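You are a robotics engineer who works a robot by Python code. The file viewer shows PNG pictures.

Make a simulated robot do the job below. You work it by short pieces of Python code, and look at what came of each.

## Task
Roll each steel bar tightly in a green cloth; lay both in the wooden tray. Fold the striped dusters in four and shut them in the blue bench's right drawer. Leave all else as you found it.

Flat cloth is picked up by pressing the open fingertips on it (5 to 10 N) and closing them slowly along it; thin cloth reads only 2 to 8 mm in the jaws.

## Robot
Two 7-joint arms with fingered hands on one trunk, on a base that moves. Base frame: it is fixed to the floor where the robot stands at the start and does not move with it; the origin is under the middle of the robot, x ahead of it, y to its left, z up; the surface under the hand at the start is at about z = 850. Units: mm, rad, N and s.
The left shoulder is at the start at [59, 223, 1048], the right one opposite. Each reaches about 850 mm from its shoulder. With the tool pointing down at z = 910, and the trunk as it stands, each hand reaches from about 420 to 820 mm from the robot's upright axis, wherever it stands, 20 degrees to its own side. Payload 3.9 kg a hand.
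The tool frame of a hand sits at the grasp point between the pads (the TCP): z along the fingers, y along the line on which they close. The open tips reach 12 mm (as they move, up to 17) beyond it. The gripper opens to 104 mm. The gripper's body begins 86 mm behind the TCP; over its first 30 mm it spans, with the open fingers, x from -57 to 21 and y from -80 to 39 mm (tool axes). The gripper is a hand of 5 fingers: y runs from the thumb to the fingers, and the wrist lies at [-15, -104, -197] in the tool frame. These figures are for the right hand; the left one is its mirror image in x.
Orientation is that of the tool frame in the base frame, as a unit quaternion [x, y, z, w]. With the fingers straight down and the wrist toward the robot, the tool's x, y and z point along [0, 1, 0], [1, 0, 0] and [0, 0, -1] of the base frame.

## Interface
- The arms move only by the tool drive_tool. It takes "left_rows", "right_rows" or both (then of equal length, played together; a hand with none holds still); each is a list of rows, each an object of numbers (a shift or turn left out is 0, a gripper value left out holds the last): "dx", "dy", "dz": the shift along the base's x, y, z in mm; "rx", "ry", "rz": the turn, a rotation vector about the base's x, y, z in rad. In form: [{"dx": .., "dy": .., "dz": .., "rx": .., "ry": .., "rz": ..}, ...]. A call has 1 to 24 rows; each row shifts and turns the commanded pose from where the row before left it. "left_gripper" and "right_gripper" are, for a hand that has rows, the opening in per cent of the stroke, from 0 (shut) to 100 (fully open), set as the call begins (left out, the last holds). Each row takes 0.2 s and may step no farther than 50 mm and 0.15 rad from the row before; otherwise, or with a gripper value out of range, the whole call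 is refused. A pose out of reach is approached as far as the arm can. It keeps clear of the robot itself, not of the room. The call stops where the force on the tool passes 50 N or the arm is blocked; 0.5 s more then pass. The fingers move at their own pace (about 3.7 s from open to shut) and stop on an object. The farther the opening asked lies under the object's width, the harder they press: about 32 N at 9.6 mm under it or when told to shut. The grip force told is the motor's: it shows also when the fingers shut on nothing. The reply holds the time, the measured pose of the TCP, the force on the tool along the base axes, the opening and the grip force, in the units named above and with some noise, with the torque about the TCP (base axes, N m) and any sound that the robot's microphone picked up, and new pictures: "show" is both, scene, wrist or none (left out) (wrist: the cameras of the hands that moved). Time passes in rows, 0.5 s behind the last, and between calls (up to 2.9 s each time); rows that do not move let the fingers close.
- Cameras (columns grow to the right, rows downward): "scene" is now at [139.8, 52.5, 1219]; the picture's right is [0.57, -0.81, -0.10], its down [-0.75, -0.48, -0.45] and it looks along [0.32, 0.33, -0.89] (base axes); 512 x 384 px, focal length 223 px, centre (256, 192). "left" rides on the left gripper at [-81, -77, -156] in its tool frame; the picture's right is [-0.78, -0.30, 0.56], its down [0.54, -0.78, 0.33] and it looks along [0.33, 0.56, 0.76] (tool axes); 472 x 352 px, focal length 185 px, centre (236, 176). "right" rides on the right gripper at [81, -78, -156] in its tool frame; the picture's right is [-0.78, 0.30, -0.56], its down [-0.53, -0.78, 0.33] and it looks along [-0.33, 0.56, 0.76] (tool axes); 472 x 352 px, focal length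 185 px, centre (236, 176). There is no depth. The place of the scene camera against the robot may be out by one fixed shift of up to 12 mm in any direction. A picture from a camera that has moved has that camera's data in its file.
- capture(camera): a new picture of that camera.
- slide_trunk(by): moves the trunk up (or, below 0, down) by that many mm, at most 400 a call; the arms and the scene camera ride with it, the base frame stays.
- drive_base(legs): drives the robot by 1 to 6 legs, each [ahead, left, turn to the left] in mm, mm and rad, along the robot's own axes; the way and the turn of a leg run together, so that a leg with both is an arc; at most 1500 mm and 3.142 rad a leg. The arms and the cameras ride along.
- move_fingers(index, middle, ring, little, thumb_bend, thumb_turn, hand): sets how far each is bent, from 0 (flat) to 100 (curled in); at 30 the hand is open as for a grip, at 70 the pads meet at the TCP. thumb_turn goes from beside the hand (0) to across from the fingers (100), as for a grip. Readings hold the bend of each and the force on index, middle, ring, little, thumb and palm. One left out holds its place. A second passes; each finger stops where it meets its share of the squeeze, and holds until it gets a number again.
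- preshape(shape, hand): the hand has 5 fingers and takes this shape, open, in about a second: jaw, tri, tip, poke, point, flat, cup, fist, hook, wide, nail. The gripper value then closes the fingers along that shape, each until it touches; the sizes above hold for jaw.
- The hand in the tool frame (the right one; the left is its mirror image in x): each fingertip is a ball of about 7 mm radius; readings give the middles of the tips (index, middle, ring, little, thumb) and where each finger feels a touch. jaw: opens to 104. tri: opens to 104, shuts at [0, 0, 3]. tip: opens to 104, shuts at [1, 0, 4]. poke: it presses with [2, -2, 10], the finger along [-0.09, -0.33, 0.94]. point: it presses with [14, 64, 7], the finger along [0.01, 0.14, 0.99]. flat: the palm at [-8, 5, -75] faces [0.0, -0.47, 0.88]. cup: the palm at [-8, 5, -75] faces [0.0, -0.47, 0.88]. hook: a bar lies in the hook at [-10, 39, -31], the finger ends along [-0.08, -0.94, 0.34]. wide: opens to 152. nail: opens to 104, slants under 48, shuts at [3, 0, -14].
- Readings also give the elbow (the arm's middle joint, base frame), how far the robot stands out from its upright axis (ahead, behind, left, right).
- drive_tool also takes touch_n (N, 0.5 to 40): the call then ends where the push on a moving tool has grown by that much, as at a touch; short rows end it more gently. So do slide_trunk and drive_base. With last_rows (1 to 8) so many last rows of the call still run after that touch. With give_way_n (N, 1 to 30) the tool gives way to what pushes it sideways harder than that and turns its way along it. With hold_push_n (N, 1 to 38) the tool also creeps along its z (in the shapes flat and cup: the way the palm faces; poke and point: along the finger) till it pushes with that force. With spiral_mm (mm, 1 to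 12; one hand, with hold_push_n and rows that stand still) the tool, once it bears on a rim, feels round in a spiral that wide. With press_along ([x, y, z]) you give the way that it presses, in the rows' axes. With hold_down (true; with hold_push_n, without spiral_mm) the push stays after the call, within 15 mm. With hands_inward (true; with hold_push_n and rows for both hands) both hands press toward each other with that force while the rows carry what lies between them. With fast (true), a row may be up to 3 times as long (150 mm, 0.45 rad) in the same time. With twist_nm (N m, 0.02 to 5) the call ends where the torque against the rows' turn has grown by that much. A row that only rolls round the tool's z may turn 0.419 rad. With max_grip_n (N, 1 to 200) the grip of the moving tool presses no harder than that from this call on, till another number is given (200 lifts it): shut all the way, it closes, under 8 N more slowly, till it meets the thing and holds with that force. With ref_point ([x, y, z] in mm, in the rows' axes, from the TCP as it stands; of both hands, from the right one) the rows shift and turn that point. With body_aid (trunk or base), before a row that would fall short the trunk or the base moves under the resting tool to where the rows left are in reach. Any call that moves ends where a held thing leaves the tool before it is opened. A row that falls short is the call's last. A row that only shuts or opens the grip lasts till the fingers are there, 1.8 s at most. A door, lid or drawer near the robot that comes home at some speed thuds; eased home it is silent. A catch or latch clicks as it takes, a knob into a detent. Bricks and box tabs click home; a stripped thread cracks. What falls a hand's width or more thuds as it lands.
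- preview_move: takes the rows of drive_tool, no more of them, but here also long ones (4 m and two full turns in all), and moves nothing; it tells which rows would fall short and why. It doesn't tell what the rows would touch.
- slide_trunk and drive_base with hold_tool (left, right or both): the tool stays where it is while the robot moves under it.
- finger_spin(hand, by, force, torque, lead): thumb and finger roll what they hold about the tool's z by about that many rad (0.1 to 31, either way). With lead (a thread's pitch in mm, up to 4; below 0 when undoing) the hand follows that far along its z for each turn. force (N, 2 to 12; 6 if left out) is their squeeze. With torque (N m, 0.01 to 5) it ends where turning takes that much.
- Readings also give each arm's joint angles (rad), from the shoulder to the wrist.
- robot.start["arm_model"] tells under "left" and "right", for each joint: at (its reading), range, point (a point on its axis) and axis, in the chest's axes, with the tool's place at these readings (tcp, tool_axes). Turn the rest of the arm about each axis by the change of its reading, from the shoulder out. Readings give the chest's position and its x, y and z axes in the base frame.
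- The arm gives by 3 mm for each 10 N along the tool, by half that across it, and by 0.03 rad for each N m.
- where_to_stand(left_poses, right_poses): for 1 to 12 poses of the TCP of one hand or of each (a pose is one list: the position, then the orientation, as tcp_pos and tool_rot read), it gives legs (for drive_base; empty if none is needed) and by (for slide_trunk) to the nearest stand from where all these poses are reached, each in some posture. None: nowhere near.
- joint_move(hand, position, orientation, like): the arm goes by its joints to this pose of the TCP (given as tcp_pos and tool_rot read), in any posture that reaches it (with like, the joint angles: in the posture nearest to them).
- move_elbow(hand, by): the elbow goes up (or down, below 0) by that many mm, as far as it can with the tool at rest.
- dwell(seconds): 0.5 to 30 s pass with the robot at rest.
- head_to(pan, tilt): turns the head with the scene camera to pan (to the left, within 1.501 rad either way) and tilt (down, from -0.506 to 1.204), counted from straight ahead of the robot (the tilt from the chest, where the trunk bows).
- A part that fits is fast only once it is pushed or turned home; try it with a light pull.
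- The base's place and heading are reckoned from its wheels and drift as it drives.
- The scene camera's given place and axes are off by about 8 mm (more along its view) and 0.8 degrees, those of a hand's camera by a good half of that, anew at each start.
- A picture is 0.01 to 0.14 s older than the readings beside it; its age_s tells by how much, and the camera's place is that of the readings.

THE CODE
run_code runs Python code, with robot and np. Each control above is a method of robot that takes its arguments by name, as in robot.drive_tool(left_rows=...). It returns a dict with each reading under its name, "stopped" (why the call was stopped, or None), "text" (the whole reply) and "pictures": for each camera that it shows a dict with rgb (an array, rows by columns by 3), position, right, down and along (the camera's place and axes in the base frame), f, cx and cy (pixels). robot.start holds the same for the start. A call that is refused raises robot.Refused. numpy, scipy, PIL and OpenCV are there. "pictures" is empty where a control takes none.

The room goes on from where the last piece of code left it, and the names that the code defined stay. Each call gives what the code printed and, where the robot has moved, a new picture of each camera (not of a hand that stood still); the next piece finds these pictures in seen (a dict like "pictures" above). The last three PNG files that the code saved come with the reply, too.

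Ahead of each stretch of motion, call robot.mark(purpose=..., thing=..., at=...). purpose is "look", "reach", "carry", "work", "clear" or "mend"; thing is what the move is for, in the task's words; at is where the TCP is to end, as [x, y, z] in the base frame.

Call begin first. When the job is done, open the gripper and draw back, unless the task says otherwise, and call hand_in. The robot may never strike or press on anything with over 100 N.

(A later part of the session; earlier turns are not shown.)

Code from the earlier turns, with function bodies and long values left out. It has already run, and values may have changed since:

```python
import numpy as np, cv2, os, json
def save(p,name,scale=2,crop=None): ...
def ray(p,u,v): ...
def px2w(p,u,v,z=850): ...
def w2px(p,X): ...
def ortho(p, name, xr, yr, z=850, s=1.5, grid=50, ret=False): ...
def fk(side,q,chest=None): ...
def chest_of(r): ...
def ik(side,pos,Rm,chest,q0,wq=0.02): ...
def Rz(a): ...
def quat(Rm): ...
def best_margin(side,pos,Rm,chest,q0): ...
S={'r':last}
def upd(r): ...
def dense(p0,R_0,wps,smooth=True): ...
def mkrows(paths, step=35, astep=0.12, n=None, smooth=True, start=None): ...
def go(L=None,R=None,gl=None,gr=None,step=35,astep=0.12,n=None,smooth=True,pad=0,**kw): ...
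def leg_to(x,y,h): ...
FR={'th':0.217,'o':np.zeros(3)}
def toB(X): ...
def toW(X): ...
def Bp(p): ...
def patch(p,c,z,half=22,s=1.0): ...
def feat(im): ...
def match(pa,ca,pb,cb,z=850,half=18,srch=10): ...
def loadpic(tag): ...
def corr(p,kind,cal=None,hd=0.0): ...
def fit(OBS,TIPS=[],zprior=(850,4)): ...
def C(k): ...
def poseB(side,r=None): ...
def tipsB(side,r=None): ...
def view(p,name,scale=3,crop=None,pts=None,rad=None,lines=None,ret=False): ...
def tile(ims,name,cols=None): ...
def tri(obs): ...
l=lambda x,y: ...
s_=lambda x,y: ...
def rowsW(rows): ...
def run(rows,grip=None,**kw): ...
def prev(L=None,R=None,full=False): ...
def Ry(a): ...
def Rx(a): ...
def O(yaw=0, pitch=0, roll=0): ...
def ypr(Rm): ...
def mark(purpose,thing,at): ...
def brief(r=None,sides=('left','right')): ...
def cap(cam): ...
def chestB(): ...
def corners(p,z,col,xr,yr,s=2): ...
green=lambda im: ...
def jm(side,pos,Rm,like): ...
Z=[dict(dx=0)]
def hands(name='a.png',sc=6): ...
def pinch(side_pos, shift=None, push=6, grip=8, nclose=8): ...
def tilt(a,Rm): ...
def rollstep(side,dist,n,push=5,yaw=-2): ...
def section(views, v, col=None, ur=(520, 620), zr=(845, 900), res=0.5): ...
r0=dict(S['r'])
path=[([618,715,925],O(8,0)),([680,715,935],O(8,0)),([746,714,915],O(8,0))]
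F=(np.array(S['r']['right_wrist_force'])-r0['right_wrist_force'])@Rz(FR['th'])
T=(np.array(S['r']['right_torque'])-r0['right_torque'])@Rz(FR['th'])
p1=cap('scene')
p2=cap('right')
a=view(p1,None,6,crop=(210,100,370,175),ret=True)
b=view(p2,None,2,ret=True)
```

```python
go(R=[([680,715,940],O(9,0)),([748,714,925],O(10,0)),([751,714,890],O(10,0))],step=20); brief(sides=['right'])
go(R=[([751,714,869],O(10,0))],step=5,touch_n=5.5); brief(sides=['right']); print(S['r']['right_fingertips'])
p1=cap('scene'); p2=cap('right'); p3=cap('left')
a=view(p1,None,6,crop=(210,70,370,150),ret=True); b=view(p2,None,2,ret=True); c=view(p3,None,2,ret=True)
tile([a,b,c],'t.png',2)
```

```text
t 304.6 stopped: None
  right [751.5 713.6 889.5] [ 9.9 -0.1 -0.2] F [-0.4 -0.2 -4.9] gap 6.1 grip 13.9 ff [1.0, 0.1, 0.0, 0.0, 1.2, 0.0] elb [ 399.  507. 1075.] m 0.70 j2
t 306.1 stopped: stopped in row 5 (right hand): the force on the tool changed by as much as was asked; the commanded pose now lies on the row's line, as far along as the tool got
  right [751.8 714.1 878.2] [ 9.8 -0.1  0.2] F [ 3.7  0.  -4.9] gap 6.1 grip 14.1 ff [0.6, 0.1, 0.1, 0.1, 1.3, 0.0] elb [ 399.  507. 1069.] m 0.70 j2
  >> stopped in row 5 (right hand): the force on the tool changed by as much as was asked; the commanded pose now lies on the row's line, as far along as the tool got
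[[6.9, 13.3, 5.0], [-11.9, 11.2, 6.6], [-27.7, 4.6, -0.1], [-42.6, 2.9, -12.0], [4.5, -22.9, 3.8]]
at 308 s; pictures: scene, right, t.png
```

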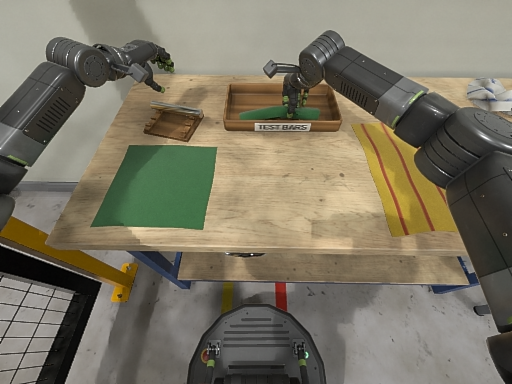

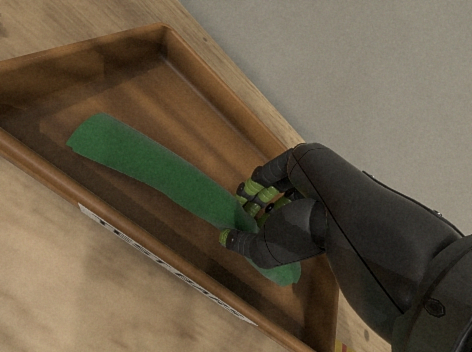

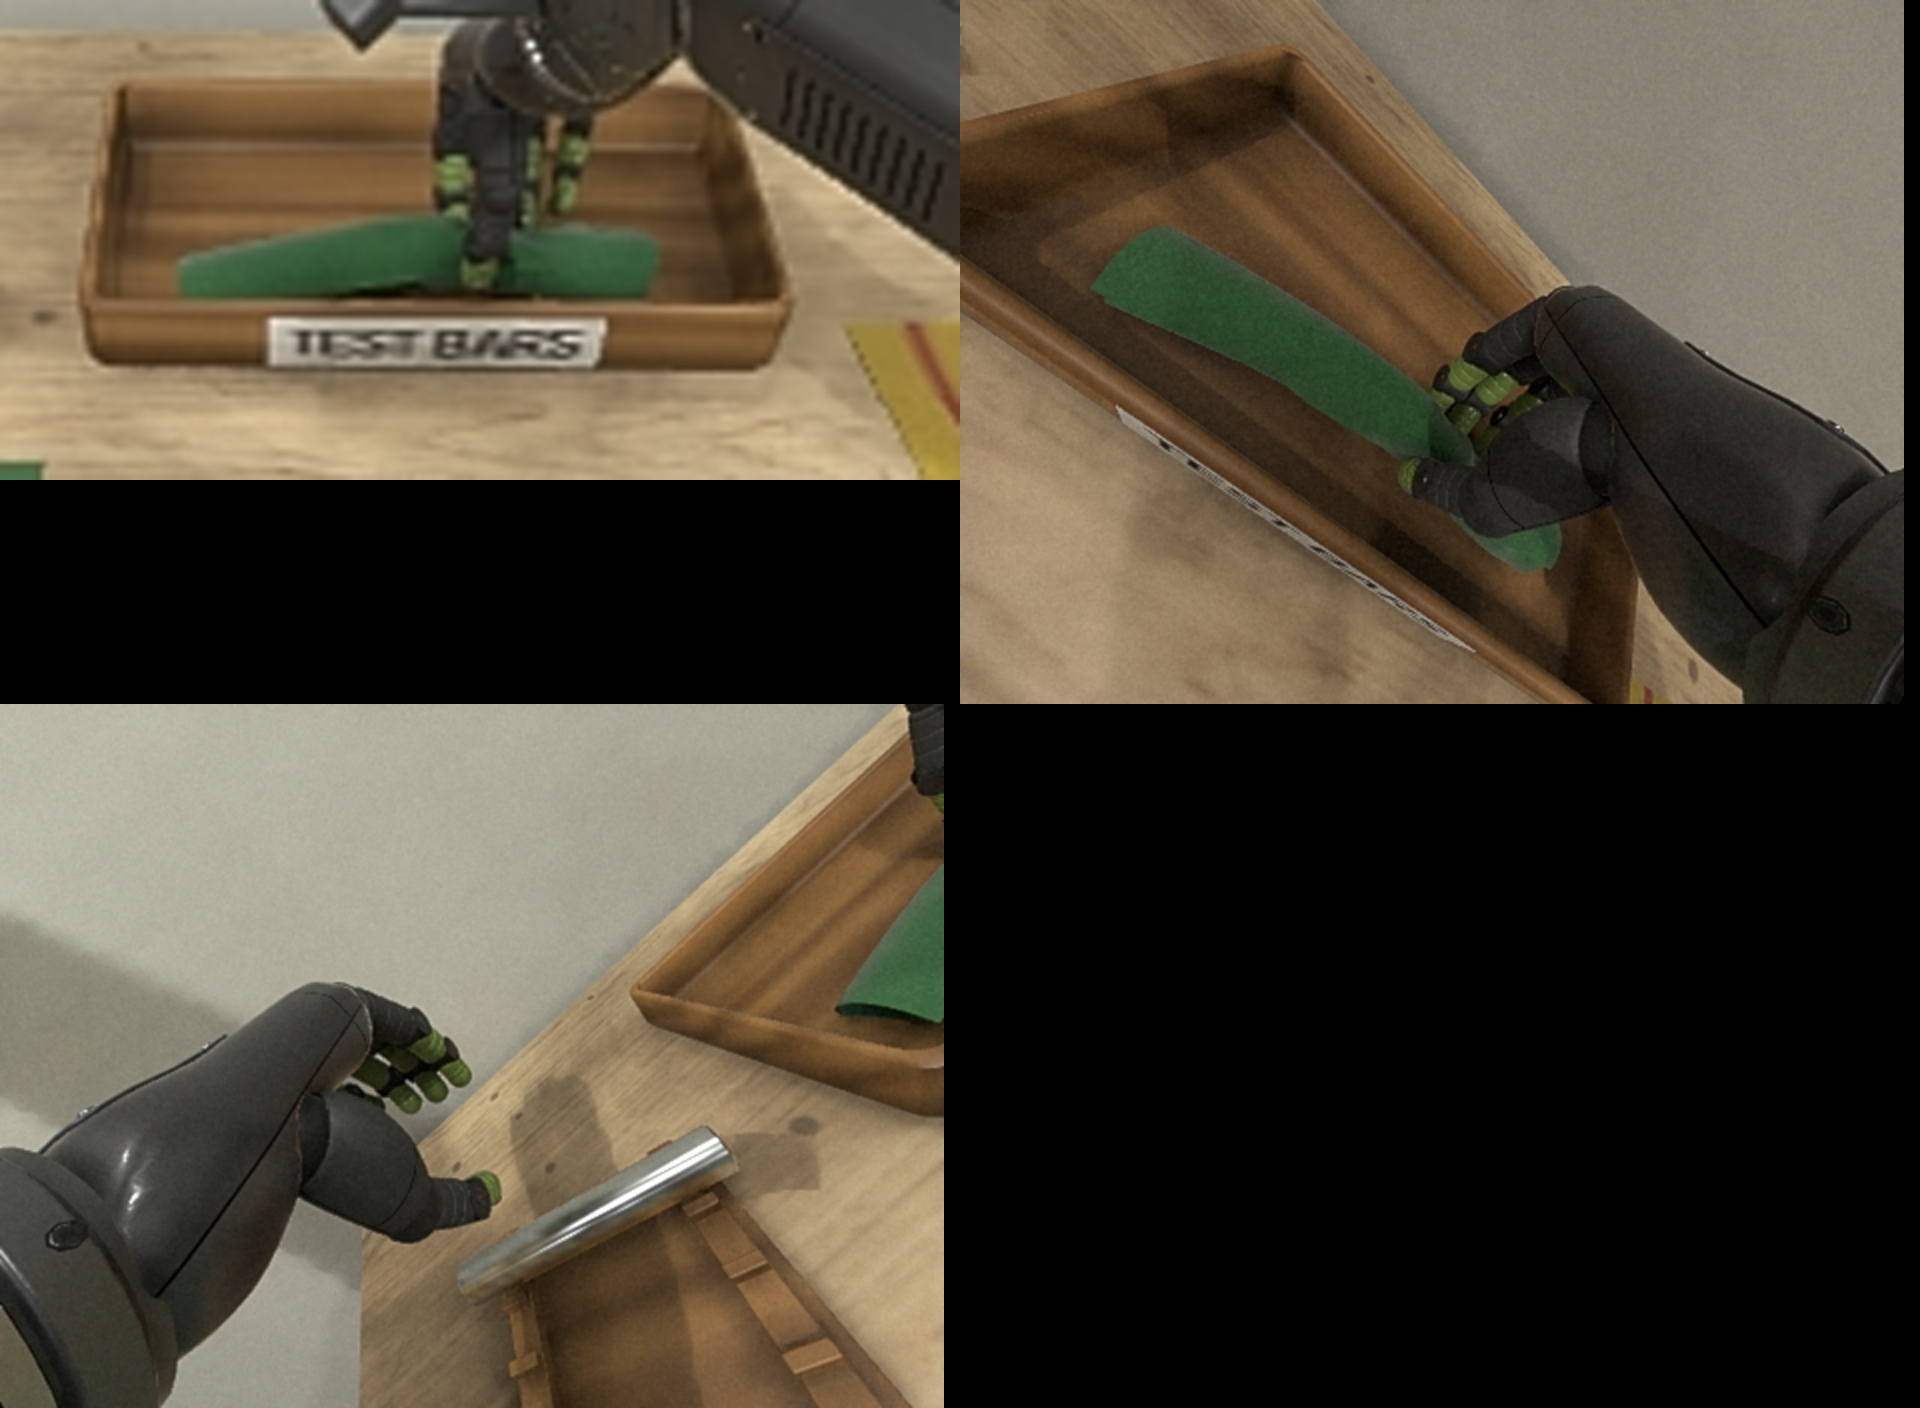

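```python
go(R=[([751,714,872],O(10,0))],step=2,pad=2); brief(sides=['right']); print(S['r']['right_fingertips'])
if S['r']['right_wrist_force'][2]>-2.0:
    mark('clear','first rolled bar',[751,714,940])
    run({'right':Z*5},{'right':45}); brief(sides=['right'])
p1=cap('scene'); p2=cap('right'); p3=cap('left')
a=view(p1,None,6,crop=(210,70,370,150),ret=True); b=view(p2,None,2,ret=True); c=view(p3,None,6,crop=(380,60,472,190),ret=True)
tile([a,b,c],'t.png',2)
```

```text
t 311.8 stopped: None
  right [750.5 714.3 877. ] [10.4  0.2  0.1] F [-0.9  0.4  1.3] gap 5.4 grip 13.9 ff [1.4, 0.4, 0.0, 0.0, 0.5, 0.0] elb [ 398.  506. 1067.] m 0.71 j2
[[5.6, 12.7, 5.3], [-11.9, 11.2, 6.6], [-27.7, 4.6, -0.1], [-42.5, 1.3, -12.6], [4.9, -23.7, 5.9]]
t 315.1 stopped: None
  right [749.9 713.2 878. ] [10.4  0.1  0.2] F [0.2 0.3 0.2] gap 47.3 grip 0.0 ff [0.1, 0.0, 0.0, 0.1, 0.0, 0.1] elb [ 398.  504. 1067.] m 0.71 j2
at 315 s; pictures: scene, right, t.png
```

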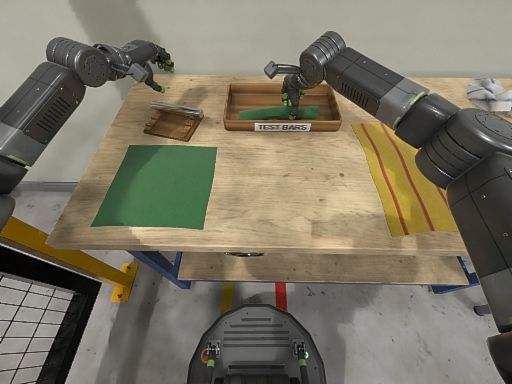

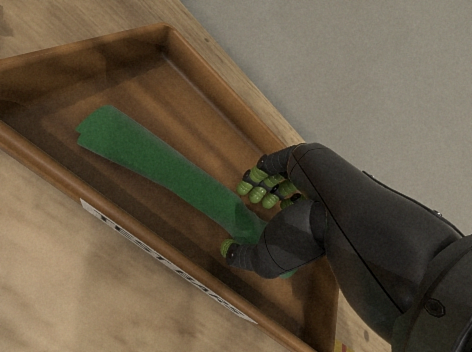

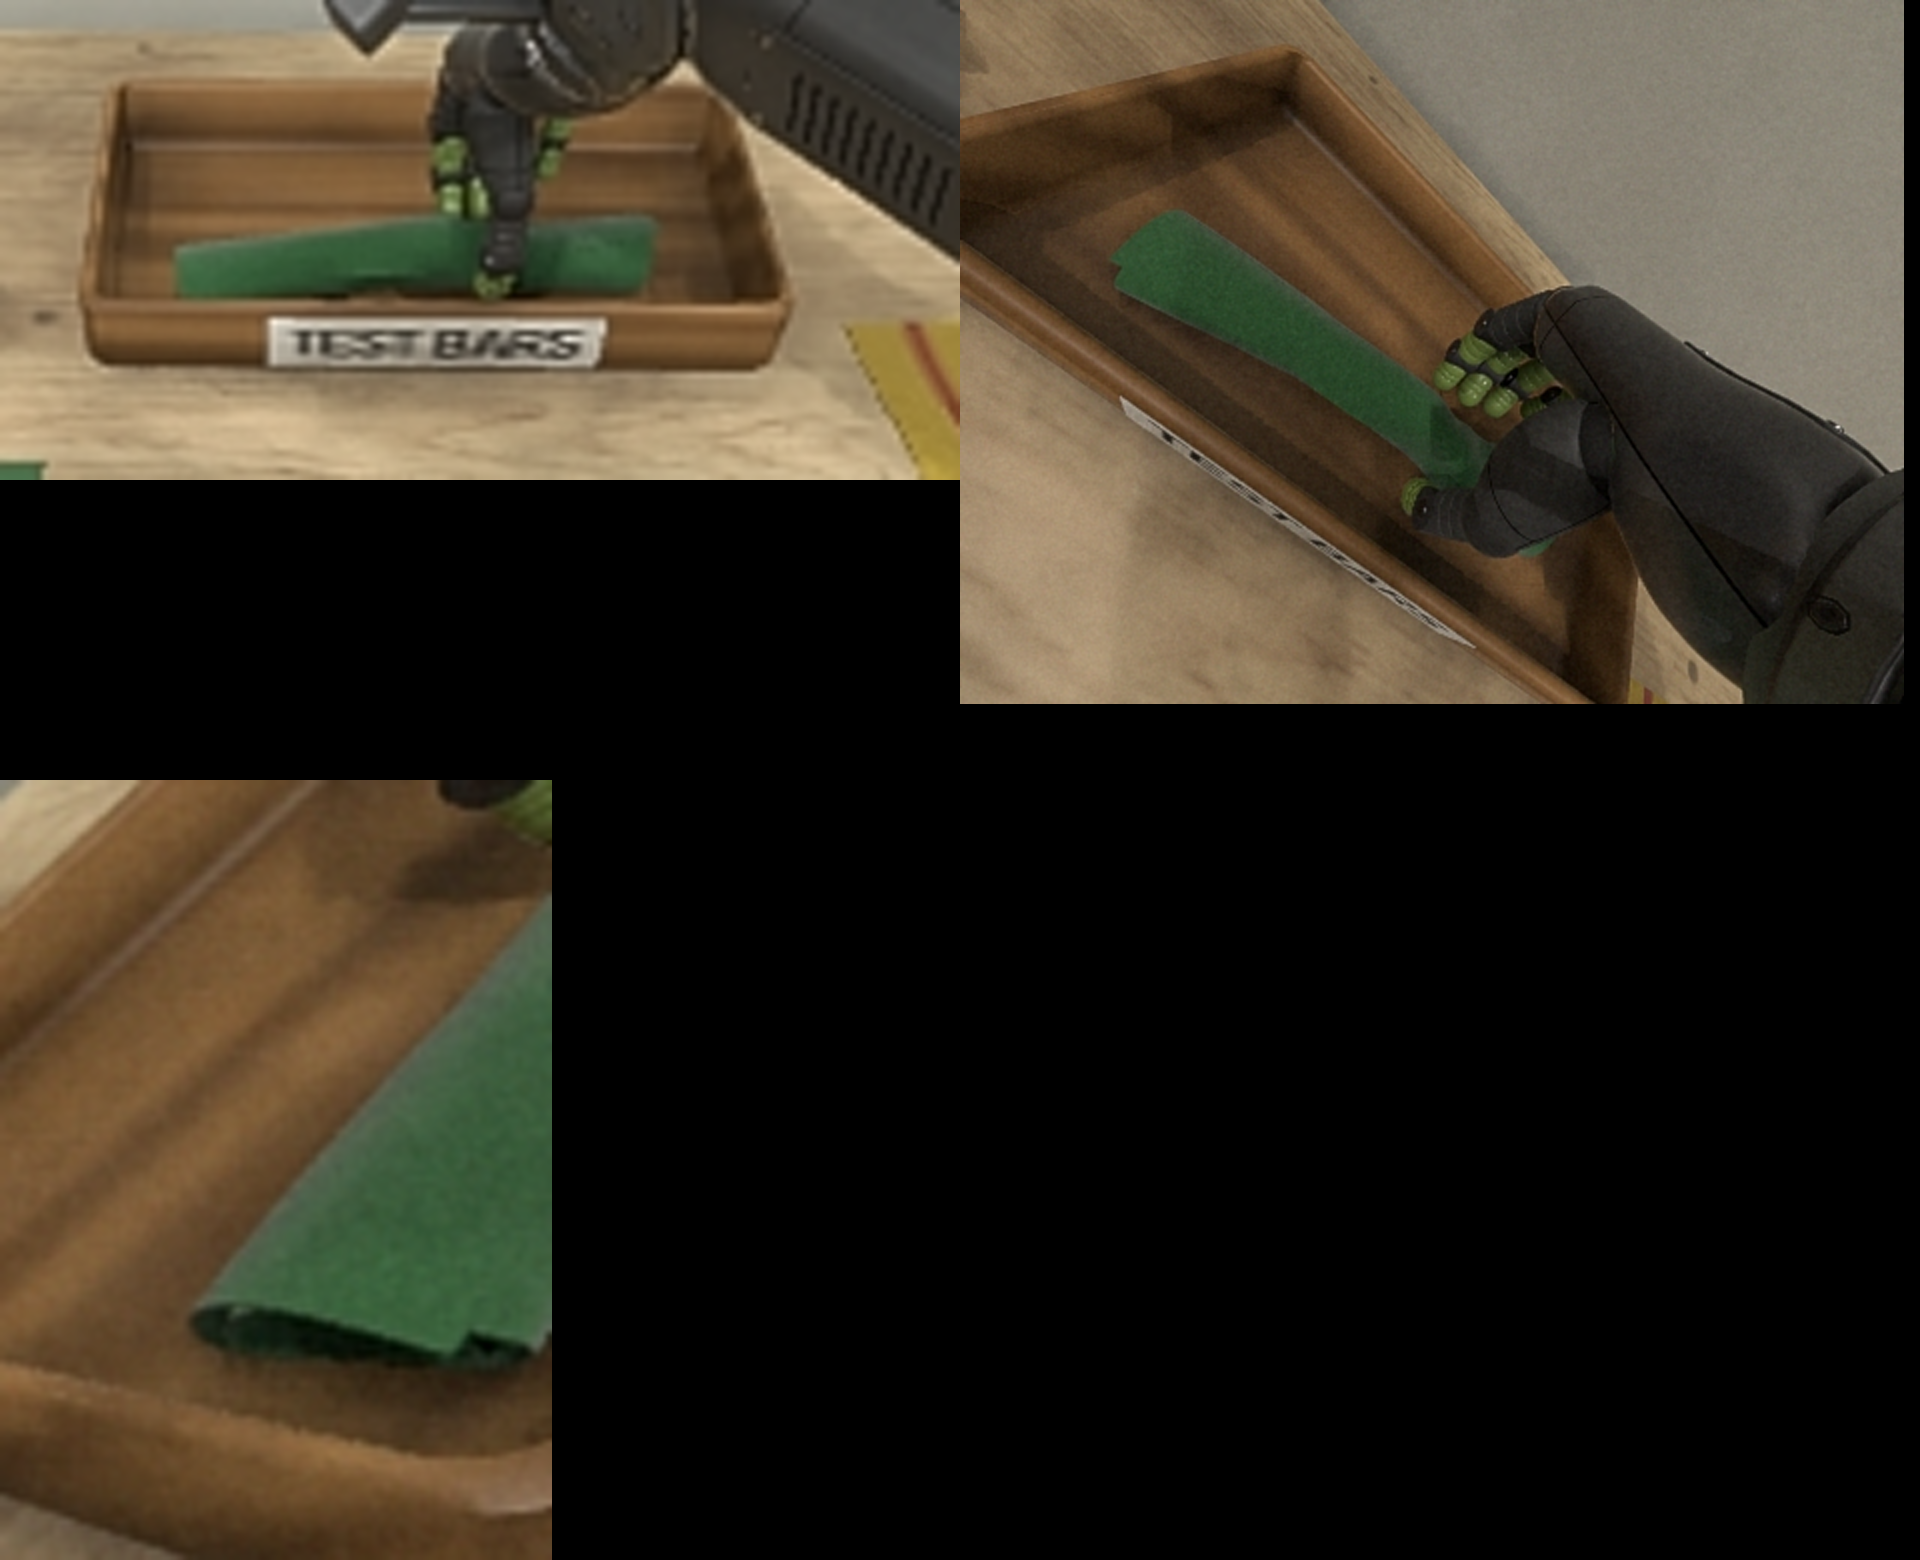

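```python
ps=cap('scene'); pl=cap('left')
c=np.array([743,1051,884.5]); ax=Rz(np.radians(-16))@[0,1,0]
def cyl(c,ax,Lh=80,rr=12.5):
    a=np.cross(ax,[0,0,1]);a/=np.linalg.norm(a); b=np.cross(a,ax); t=np.linspace(0,2*np.pi,33)
    return [[c+s*Lh*ax+rr*(np.cos(k)*a+np.sin(k)*b) for k in t] for s in(-1,1)]
a=view(pl,None,6,crop=(215,195,385,315),lines=cyl(c,ax),ret=True)
b=view(ps,None,12,crop=(138,92,218,146),lines=cyl(c,ax),ret=True)
tile([a,b],'t.png',1)
print(corners(ps,851,green,(340,660),(890,1210))[0])
```

```text
{'FL': array([ 622.2, 1168.8]), 'FR': array([617.8, 922.2]), 'NL': array([ 374.8, 1175.8]), 'NR': array([369.2, 927.8])}
at 315 s; pictures: t.png
```

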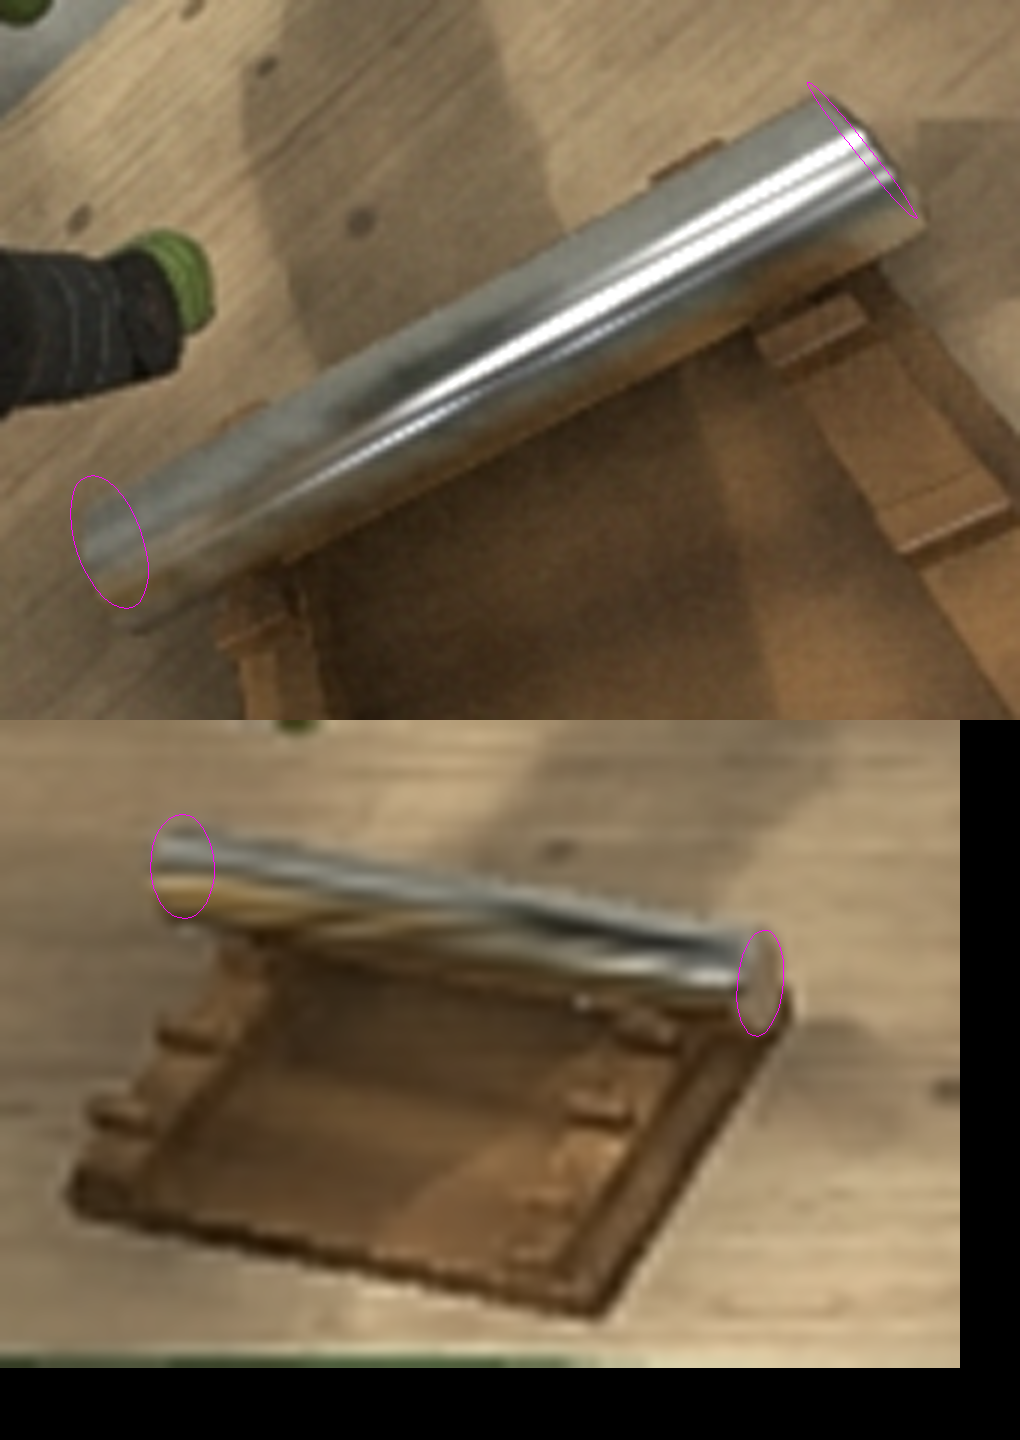

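```python
from scipy.optimize import least_squares
def ray(p,uv):
    d=np.array(p['along'])+np.array(p['right'])*(uv[0]-p['cx'])/p['f']+np.array(p['down'])*(uv[1]-p['cy'])/p['f']; return np.array(p['position']),d/np.linalg.norm(d)
A=lambda x,y:(215+x/6,195+y/6); Bq=lambda x,y:(138+x/12,92+(y-720)/12)
obs=[(pl,A(150,468),1),(pl,A(470,290),1),(pl,A(800,103),1),(pl,A(150,625),-1),(pl,A(500,455),-1),(pl,A(900,245),-1),(ps,Bq(220,836),1),(ps,Bq(700,922),1)]
def res(x):
    c=np.array([x[0],1051,x[1]]);ax=Rz(x[2])@[0,1,0]; out=[]
    for p,uv,s in obs:
        o,d=ray(p,uv); n=np.cross(d,ax); n/=np.linalg.norm(n)
        out.append((np.dot(o-c,n)*np.sign(n[0]+n[2])-s*12.5)*(1 if p is pl else .5))
    return out
so=least_squares(res,[743,884,-0.28]); print(so.x[:2],np.degrees(so.x[2]),np.round(so.fun,1))
for z in(882,883,884):
    s2=least_squares(lambda x:res([x[0],z,x[1]]),[743,-0.28]); print(z,s2.x[0],np.degrees(s2.x[1]),np.round(s2.fun,1))
for pt in (0,10,20):
    print(pt); prev(L=[([745,1052,930],O(-20,pt)),([741,1049,883],O(-20,pt))])
```

```text
[738.55977884 884.72099722] -15.084107520364698 [-0.3 -0.3  0.1  0.6 -0.5  0.3 -0.   0.4]
882 740.633752149309 -15.077296353033006 [-0.1 -0.2  0.2  0.4 -0.8  0.1  0.4  0.8]
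883 739.8715204566151 -15.07955254243219 [-0.2 -0.2  0.1  0.5 -0.7  0.1  0.2  0.7]
884 739.1093125471812 -15.082093642006253 [-0.2 -0.3  0.1  0.5 -0.6  0.2  0.1  0.5]
0
PREV: every row is in reach
10
PREV: every row is in reach
20
PREV: every row is in reach
at 315 s; pictures: scene
```

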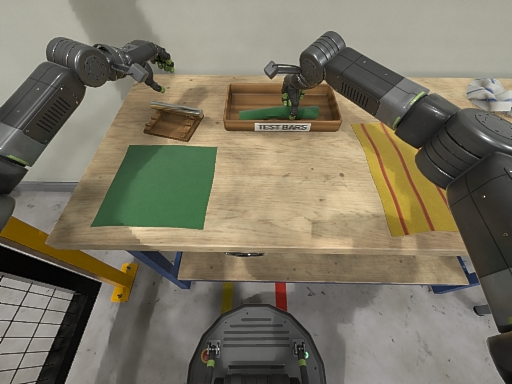

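```python
mark('reach','second green cloth',[494,966,866])
go(R=[([745,715,935],O(10,0))],step=30)
go(R=[([640,820,945],O(6,0)),([505,955,900],O(0,0)),([494,966,867],O(0,0))],gr=100,step=40); brief(sides=['right'])
mark('work','second green cloth',[467,676,861])
run({'right':Z*3},hold_push_n=4); brief(sides=['right'])
run({'right':[dict(dx=-27/14,dy=-290/14)]*14},hold_push_n=4); brief(sides=['right'])
ps=cap('scene'); pr=cap('right')
ortho(ps,'o.png',(300,720),(500,1200),s=1.6)
```

```text
t 318.5 stopped: None
  right [493.5 966.  867.1] [ 0.2  0.2 -0.4] F [ 0.2 -0.   0.2] gap 96.2 grip 0.1 ff [0.0, 0.1, 0.1, 0.0, 0.1, 0.0] elb [ 401.  647. 1068.] m 0.27 j2
t 319.7 stopped: None
  right [493.2 966.  862.1] [-0.3  0.2 -0.4] F [ 0.3  0.2 -0.3] gap 96.2 grip 0.1 ff [0.0, 0.0, 0.1, 0.0, 0.0, 0.0] elb [ 400.  648. 1065.] m 0.27 j2
t 323.2 stopped: None
  right [467.2 675.9 860.5] [-0.1  0.8 -0.2] F [0.  1.  3.6] gap 96.6 grip 0.0 ff [0.0, 0.0, 0.1, 0.1, 0.1, 0.1] elb [ 320.  361. 1059.] m 0.21 j4
at 324 s; pictures: scene, right, o.png
```

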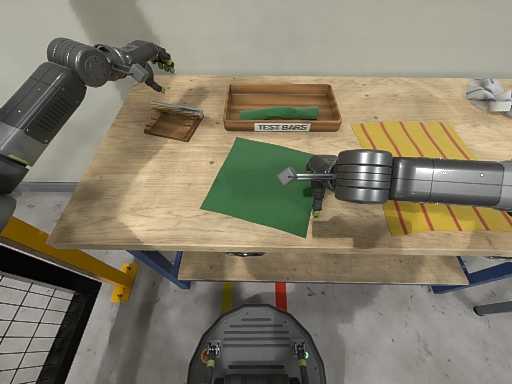

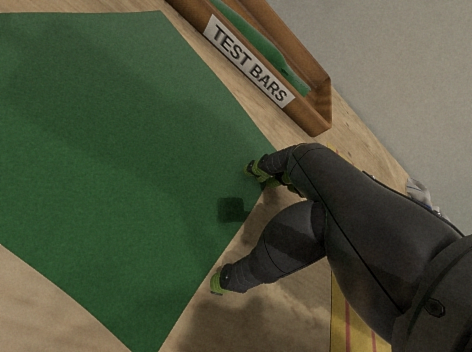

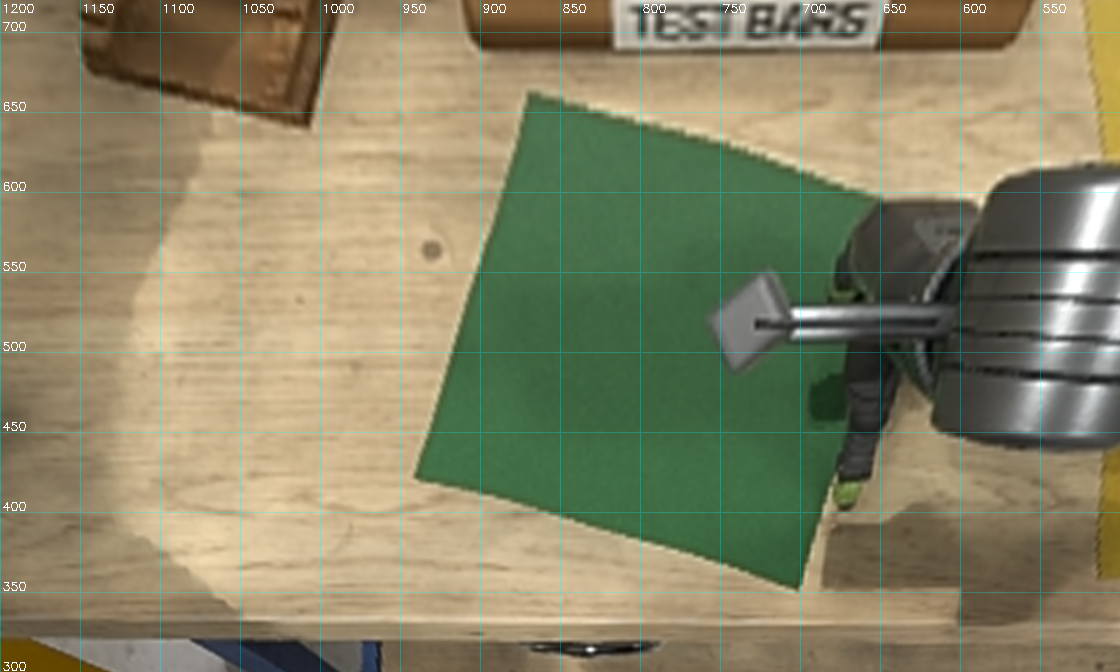

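```python
mark('mend','second green cloth',[470,765,861])
go(R=[([475,700,876],O(-4,-1.3)),([500,765,876],O(-13,-1.3)),([507,786,864],O(-16,-1.3))],step=25); brief(sides=['right']); print(tipsB('right').round(1))
run({'right':Z*6},hold_push_n=7); brief(sides=['right']); print(tipsB('right').round(1))
n=8
run({'right':[dict(dx=-37/n,dy=-21/n,rz=np.radians(16)/n)]*n},hold_push_n=7); brief(sides=['right'])
ps=cap('scene'); pr=cap('right')
ortho(ps,'o.png',(300,720),(500,1200),s=1.6)
```

```text
t 326.4 stopped: None
  right [506.6 787.  862.9] [-16.2  -1.8  -0.2] F [0.  0.2 2. ] gap 96.6 grip 0.0 ff [0.0, 0.0, 0.0, 0.0, 0.0, 0.1] elb [ 394.  497. 1051.] m 0.21 j6
[[562.2 776.4 857.1]
 [561.6 759.6 857. ]
 [555.  743.2 859.8]
 [548.6 729.9 880.5]
 [449.  803.8 863.1]]
t 328.2 stopped: None
  right [507.1 786.7 862.1] [-16.2  -1.1  -0.2] F [-0.9 -0.4  6.7] gap 96.6 grip 0.1 ff [0.0, 0.1, 0.0, 0.0, 0.1, 0.0] elb [ 394.  497. 1050.] m 0.21 j6
[[562.7 776.1 857. ]
 [560.2 758.9 856.9]
 [555.5 742.9 859.6]
 [548.9 729.7 880.3]
 [449.4 803.5 861.6]]
t 330.7 stopped: None
  right [471.1 766.  862. ] [-0.3 -0.8 -0.1] F [2.1 0.4 7.5] gap 96.6 grip 0.1 ff [0.0, 0.3, 0.0, 0.0, 0.0, 0.0] elb [ 376.  448. 1051.] m 0.34 j6
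at 332 s; pictures: scene, right, o.png
```

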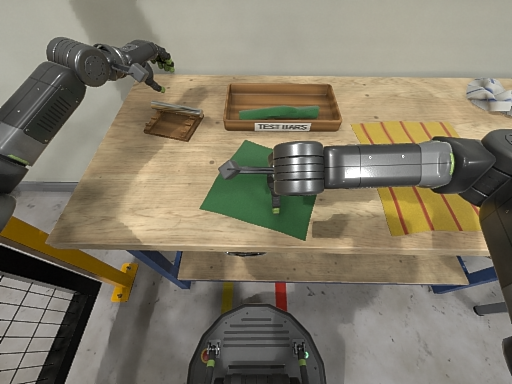

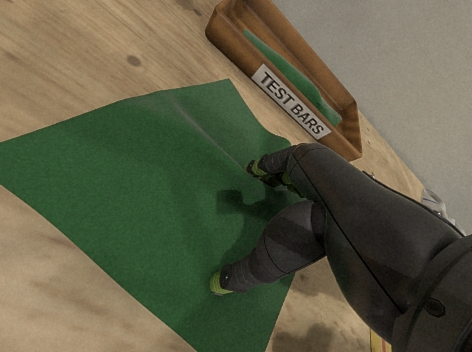

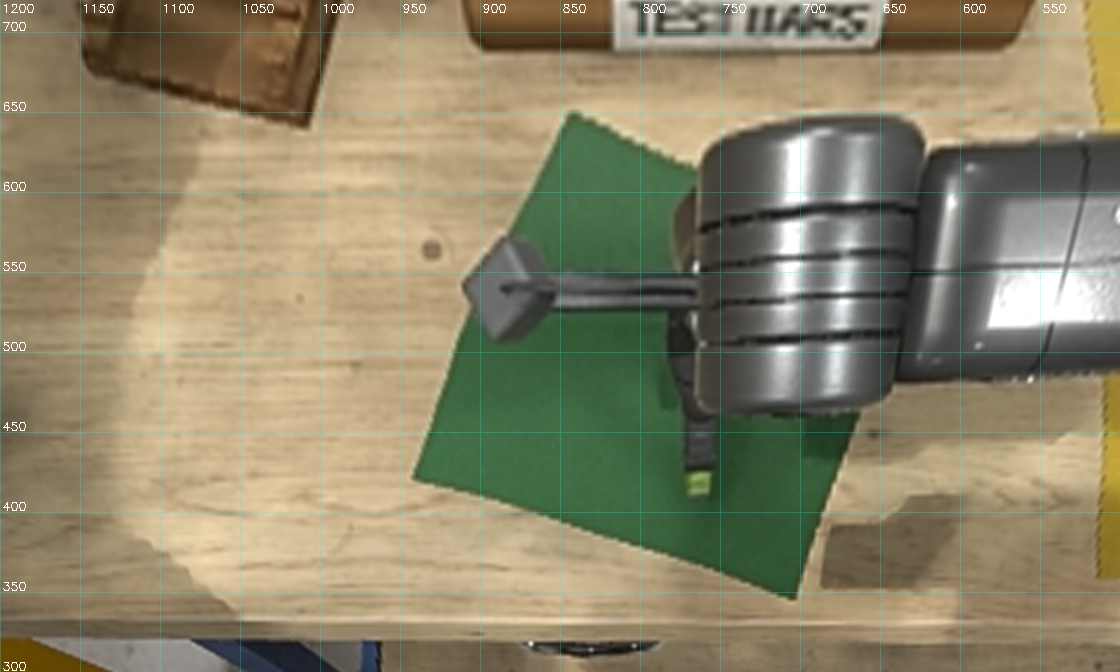

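```python
n=4
run({'right':[dict(dx=34/n,dy=6/n)]*n+[dict(ry=-np.radians(1.4))]*2+Z*2},hold_push_n=6); brief(sides=['right']); print(tipsB('right').round(1))
ps=cap('scene'); pr=cap('right')
tile([ortho(ps,None,(300,720),(560,1000),s=1.6,ret=True),ortho(pr,None,(300,720),(560,1000),s=1.6,ret=True)],'t.png')
print(corners(ps,851,green,(320,675),(560,1000))[0])
```

```text
t 335.9 stopped: None
  right [503.7 771.2 859.4] [-0.1  1.  -0.1] F [0.2 0.3 2.8] gap 95.9 grip 0.0 ff [0.0, 0.1, 0.0, 0.0, 0.1, 0.1] elb [ 378.  453. 1049.] m 0.40 j6
[[560.2 776.6 856.3]
 [563.6 760.3 857.4]
 [562.4 742.7 859. ]
 [559.  728.1 879.6]
 [443.7 771.3 856.7]]
{'FL': array([548.2, 902.8]), 'FR': array([515.8, 654.8]), 'NL': array([419.8, 936.8]), 'NR': array([360.8, 697.2])}
at 337 s; pictures: scene, right, t.png
```

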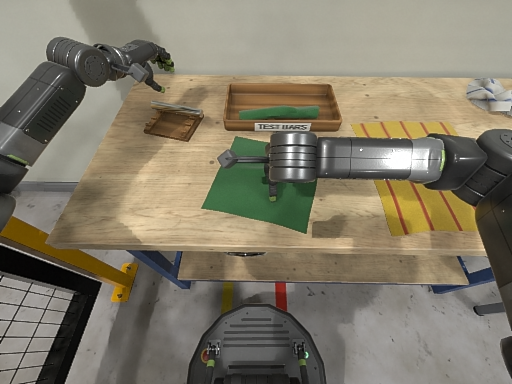

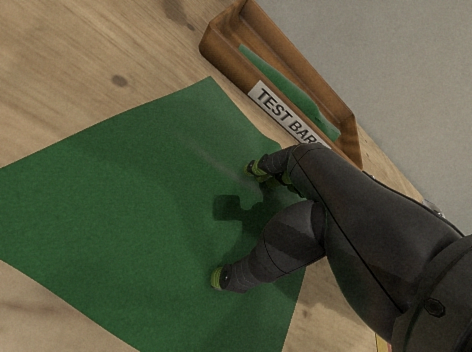

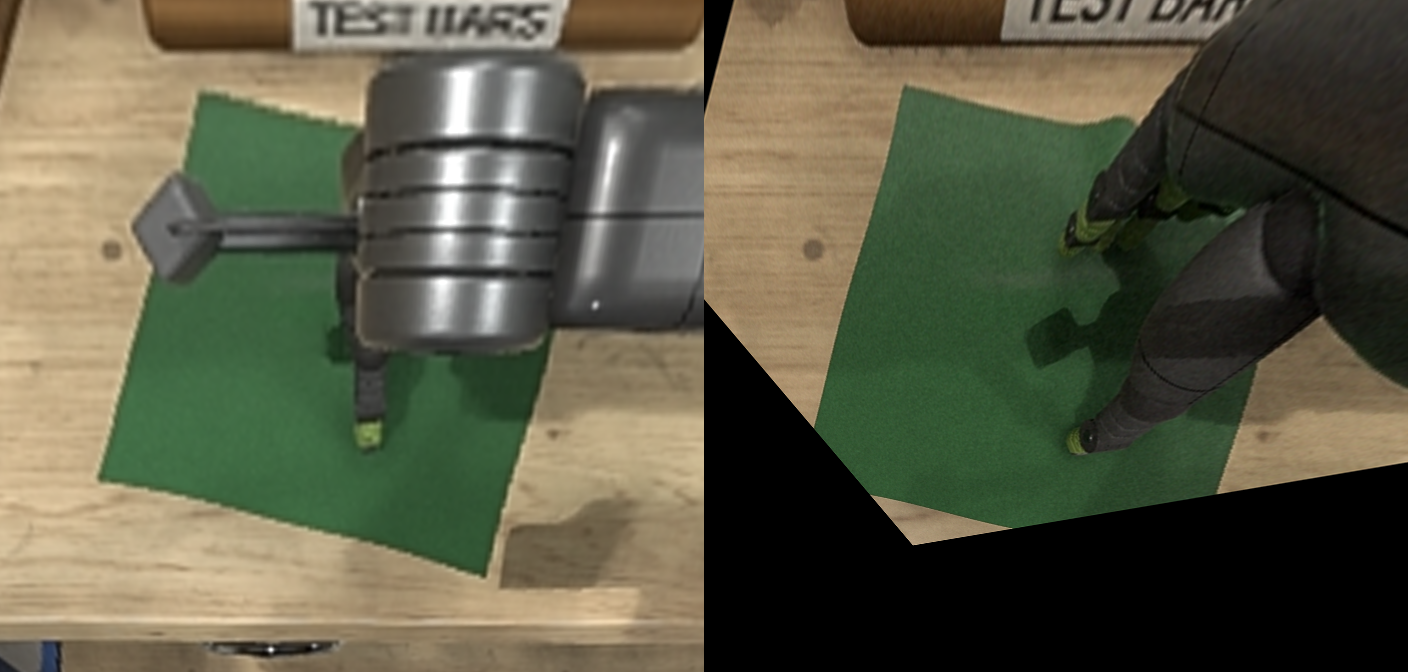

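```python
n=10
run({'right':[dict(dx=-35/n,dy=-28/n,rz=np.radians(15)/n)]*n},hold_push_n=6); brief(sides=['right']); print(tipsB('right').round(1))
ps=cap('scene'); pr=cap('right')
tile([ortho(ps,None,(300,720),(560,1000),s=1.6,ret=True),ortho(pr,None,(300,720),(560,1000),s=1.6,ret=True)],'t.png')
print(corners(ps,851,green,(320,675),(560,1000))[0])
```

```text
t 341.4 stopped: None
  right [469.6 743.4 860. ] [15.   1.1  0.1] F [1.9 0.7 7.5] gap 94.5 grip 0.0 ff [0.0, 0.0, 0.1, 0.0, 0.5, 0.1] elb [ 349.  397. 1053.] m 0.28 j4
[[522.8 763.3 857.1]
 [530.6 747.9 857. ]
 [533.8 731.2 859.7]
 [534.2 716.1 880.2]
 [416.6 730.3 856.4]]
{'FL': array([603.2, 876.2]), 'FR': array([601.8, 727.8]), 'NL': array([355.2, 886.2]), 'NR': array([354.8, 638.2])}
at 342 s; pictures: scene, right, t.png
```

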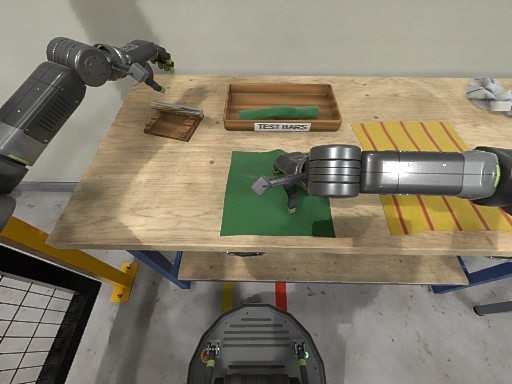

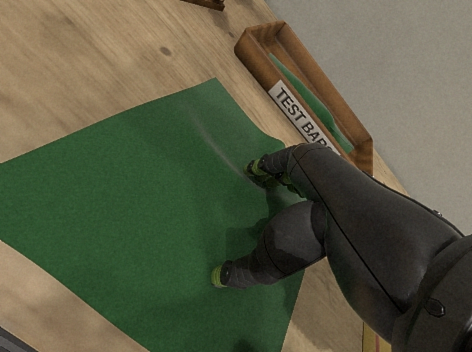

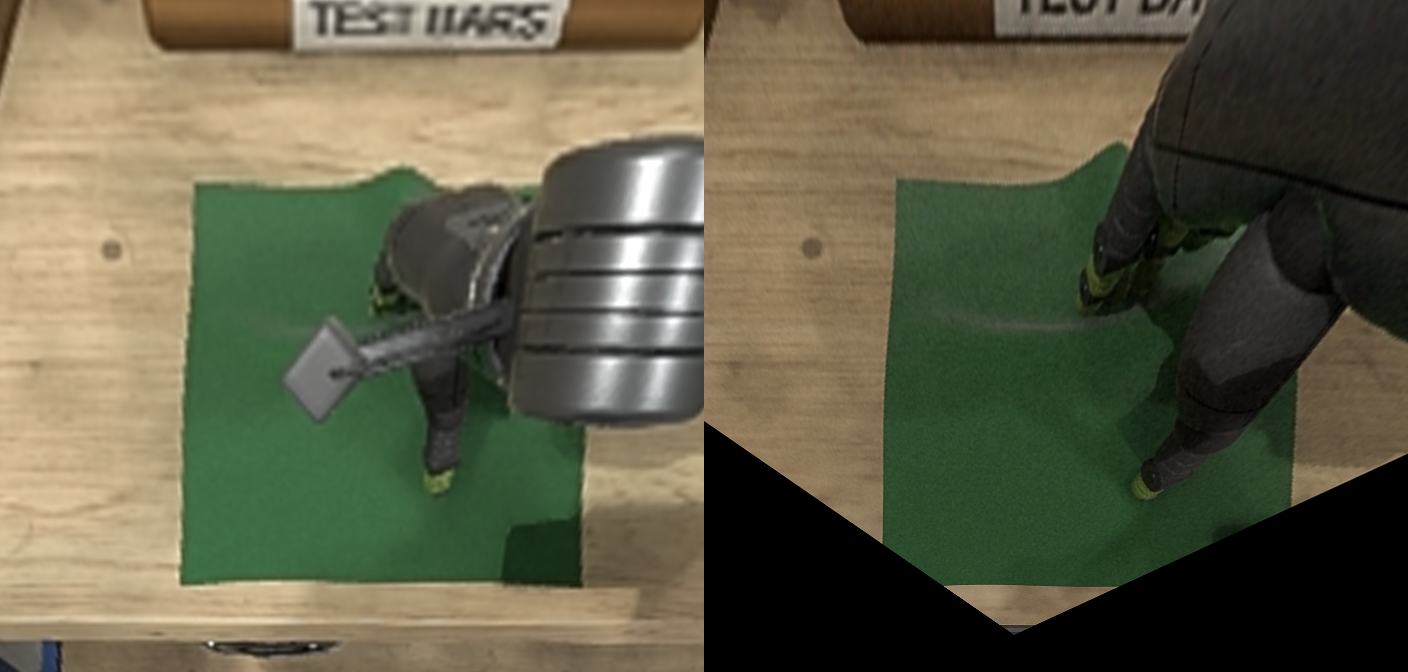

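```python
bc=np.array([739.5,1051,883.5]); Rb=O(-20,12)
tg=bc-3*Rb[:,0]+1.0*Rb[:,2]
print(tg)
mark('reach','second steel bar',tg)
go(L=[(tg-55*Rb[:,2],Rb),(tg-22*Rb[:,2],Rb)],R=[([470,740,900],O(17,1)),([490,620,950],O(40,0))],gl=45,gr=34,step=25); brief()
ps=cap('scene'); pl=cap('left')
ax=Rz(np.radians(-15))@[0,1,0]
a=view(pl,None,4,crop=(170,130,420,310),lines=cyl(bc,ax),pts=tipsB('left'),rad=7,ret=True)
b=ortho(ps,None,(300,720),(560,1000),s=1.6,ret=True)
tile([a,b],'t.png')
print(corners(ps,851,green,(320,675),(560,1000))[0])
```

```text
[ 738.66931265 1048.10981215  882.5218524 ]
t 345.9 stopped: None
  left [ 734.7 1049.7  903.8] [-20.2  12.2  -0.2] F [-0.1 -0.9 -0.3] gap 45.9 grip 0.1 ff [0.1, 0.0, 0.1, 0.0, 0.1, 0.0] elb [ 324. 1221. 1022.] m 1.07 j2
  right [488.8 619.6 945.8] [40.1 -0.1  0.1] F [0.2 0.1 0.3] gap 35.0 grip 0.1 ff [0.0, 0.0, 0.0, 0.1, 0.0, 0.0] elb [ 245.  295. 1101.] m 0.37 j4
{'FL': array([602.8, 881.2]), 'FR': array([600.8, 637.2]), 'NL': array([355.2, 886.8]), 'NR': array([353.2, 638.8])}
at 346 s; pictures: scene, right, left, t.png
```

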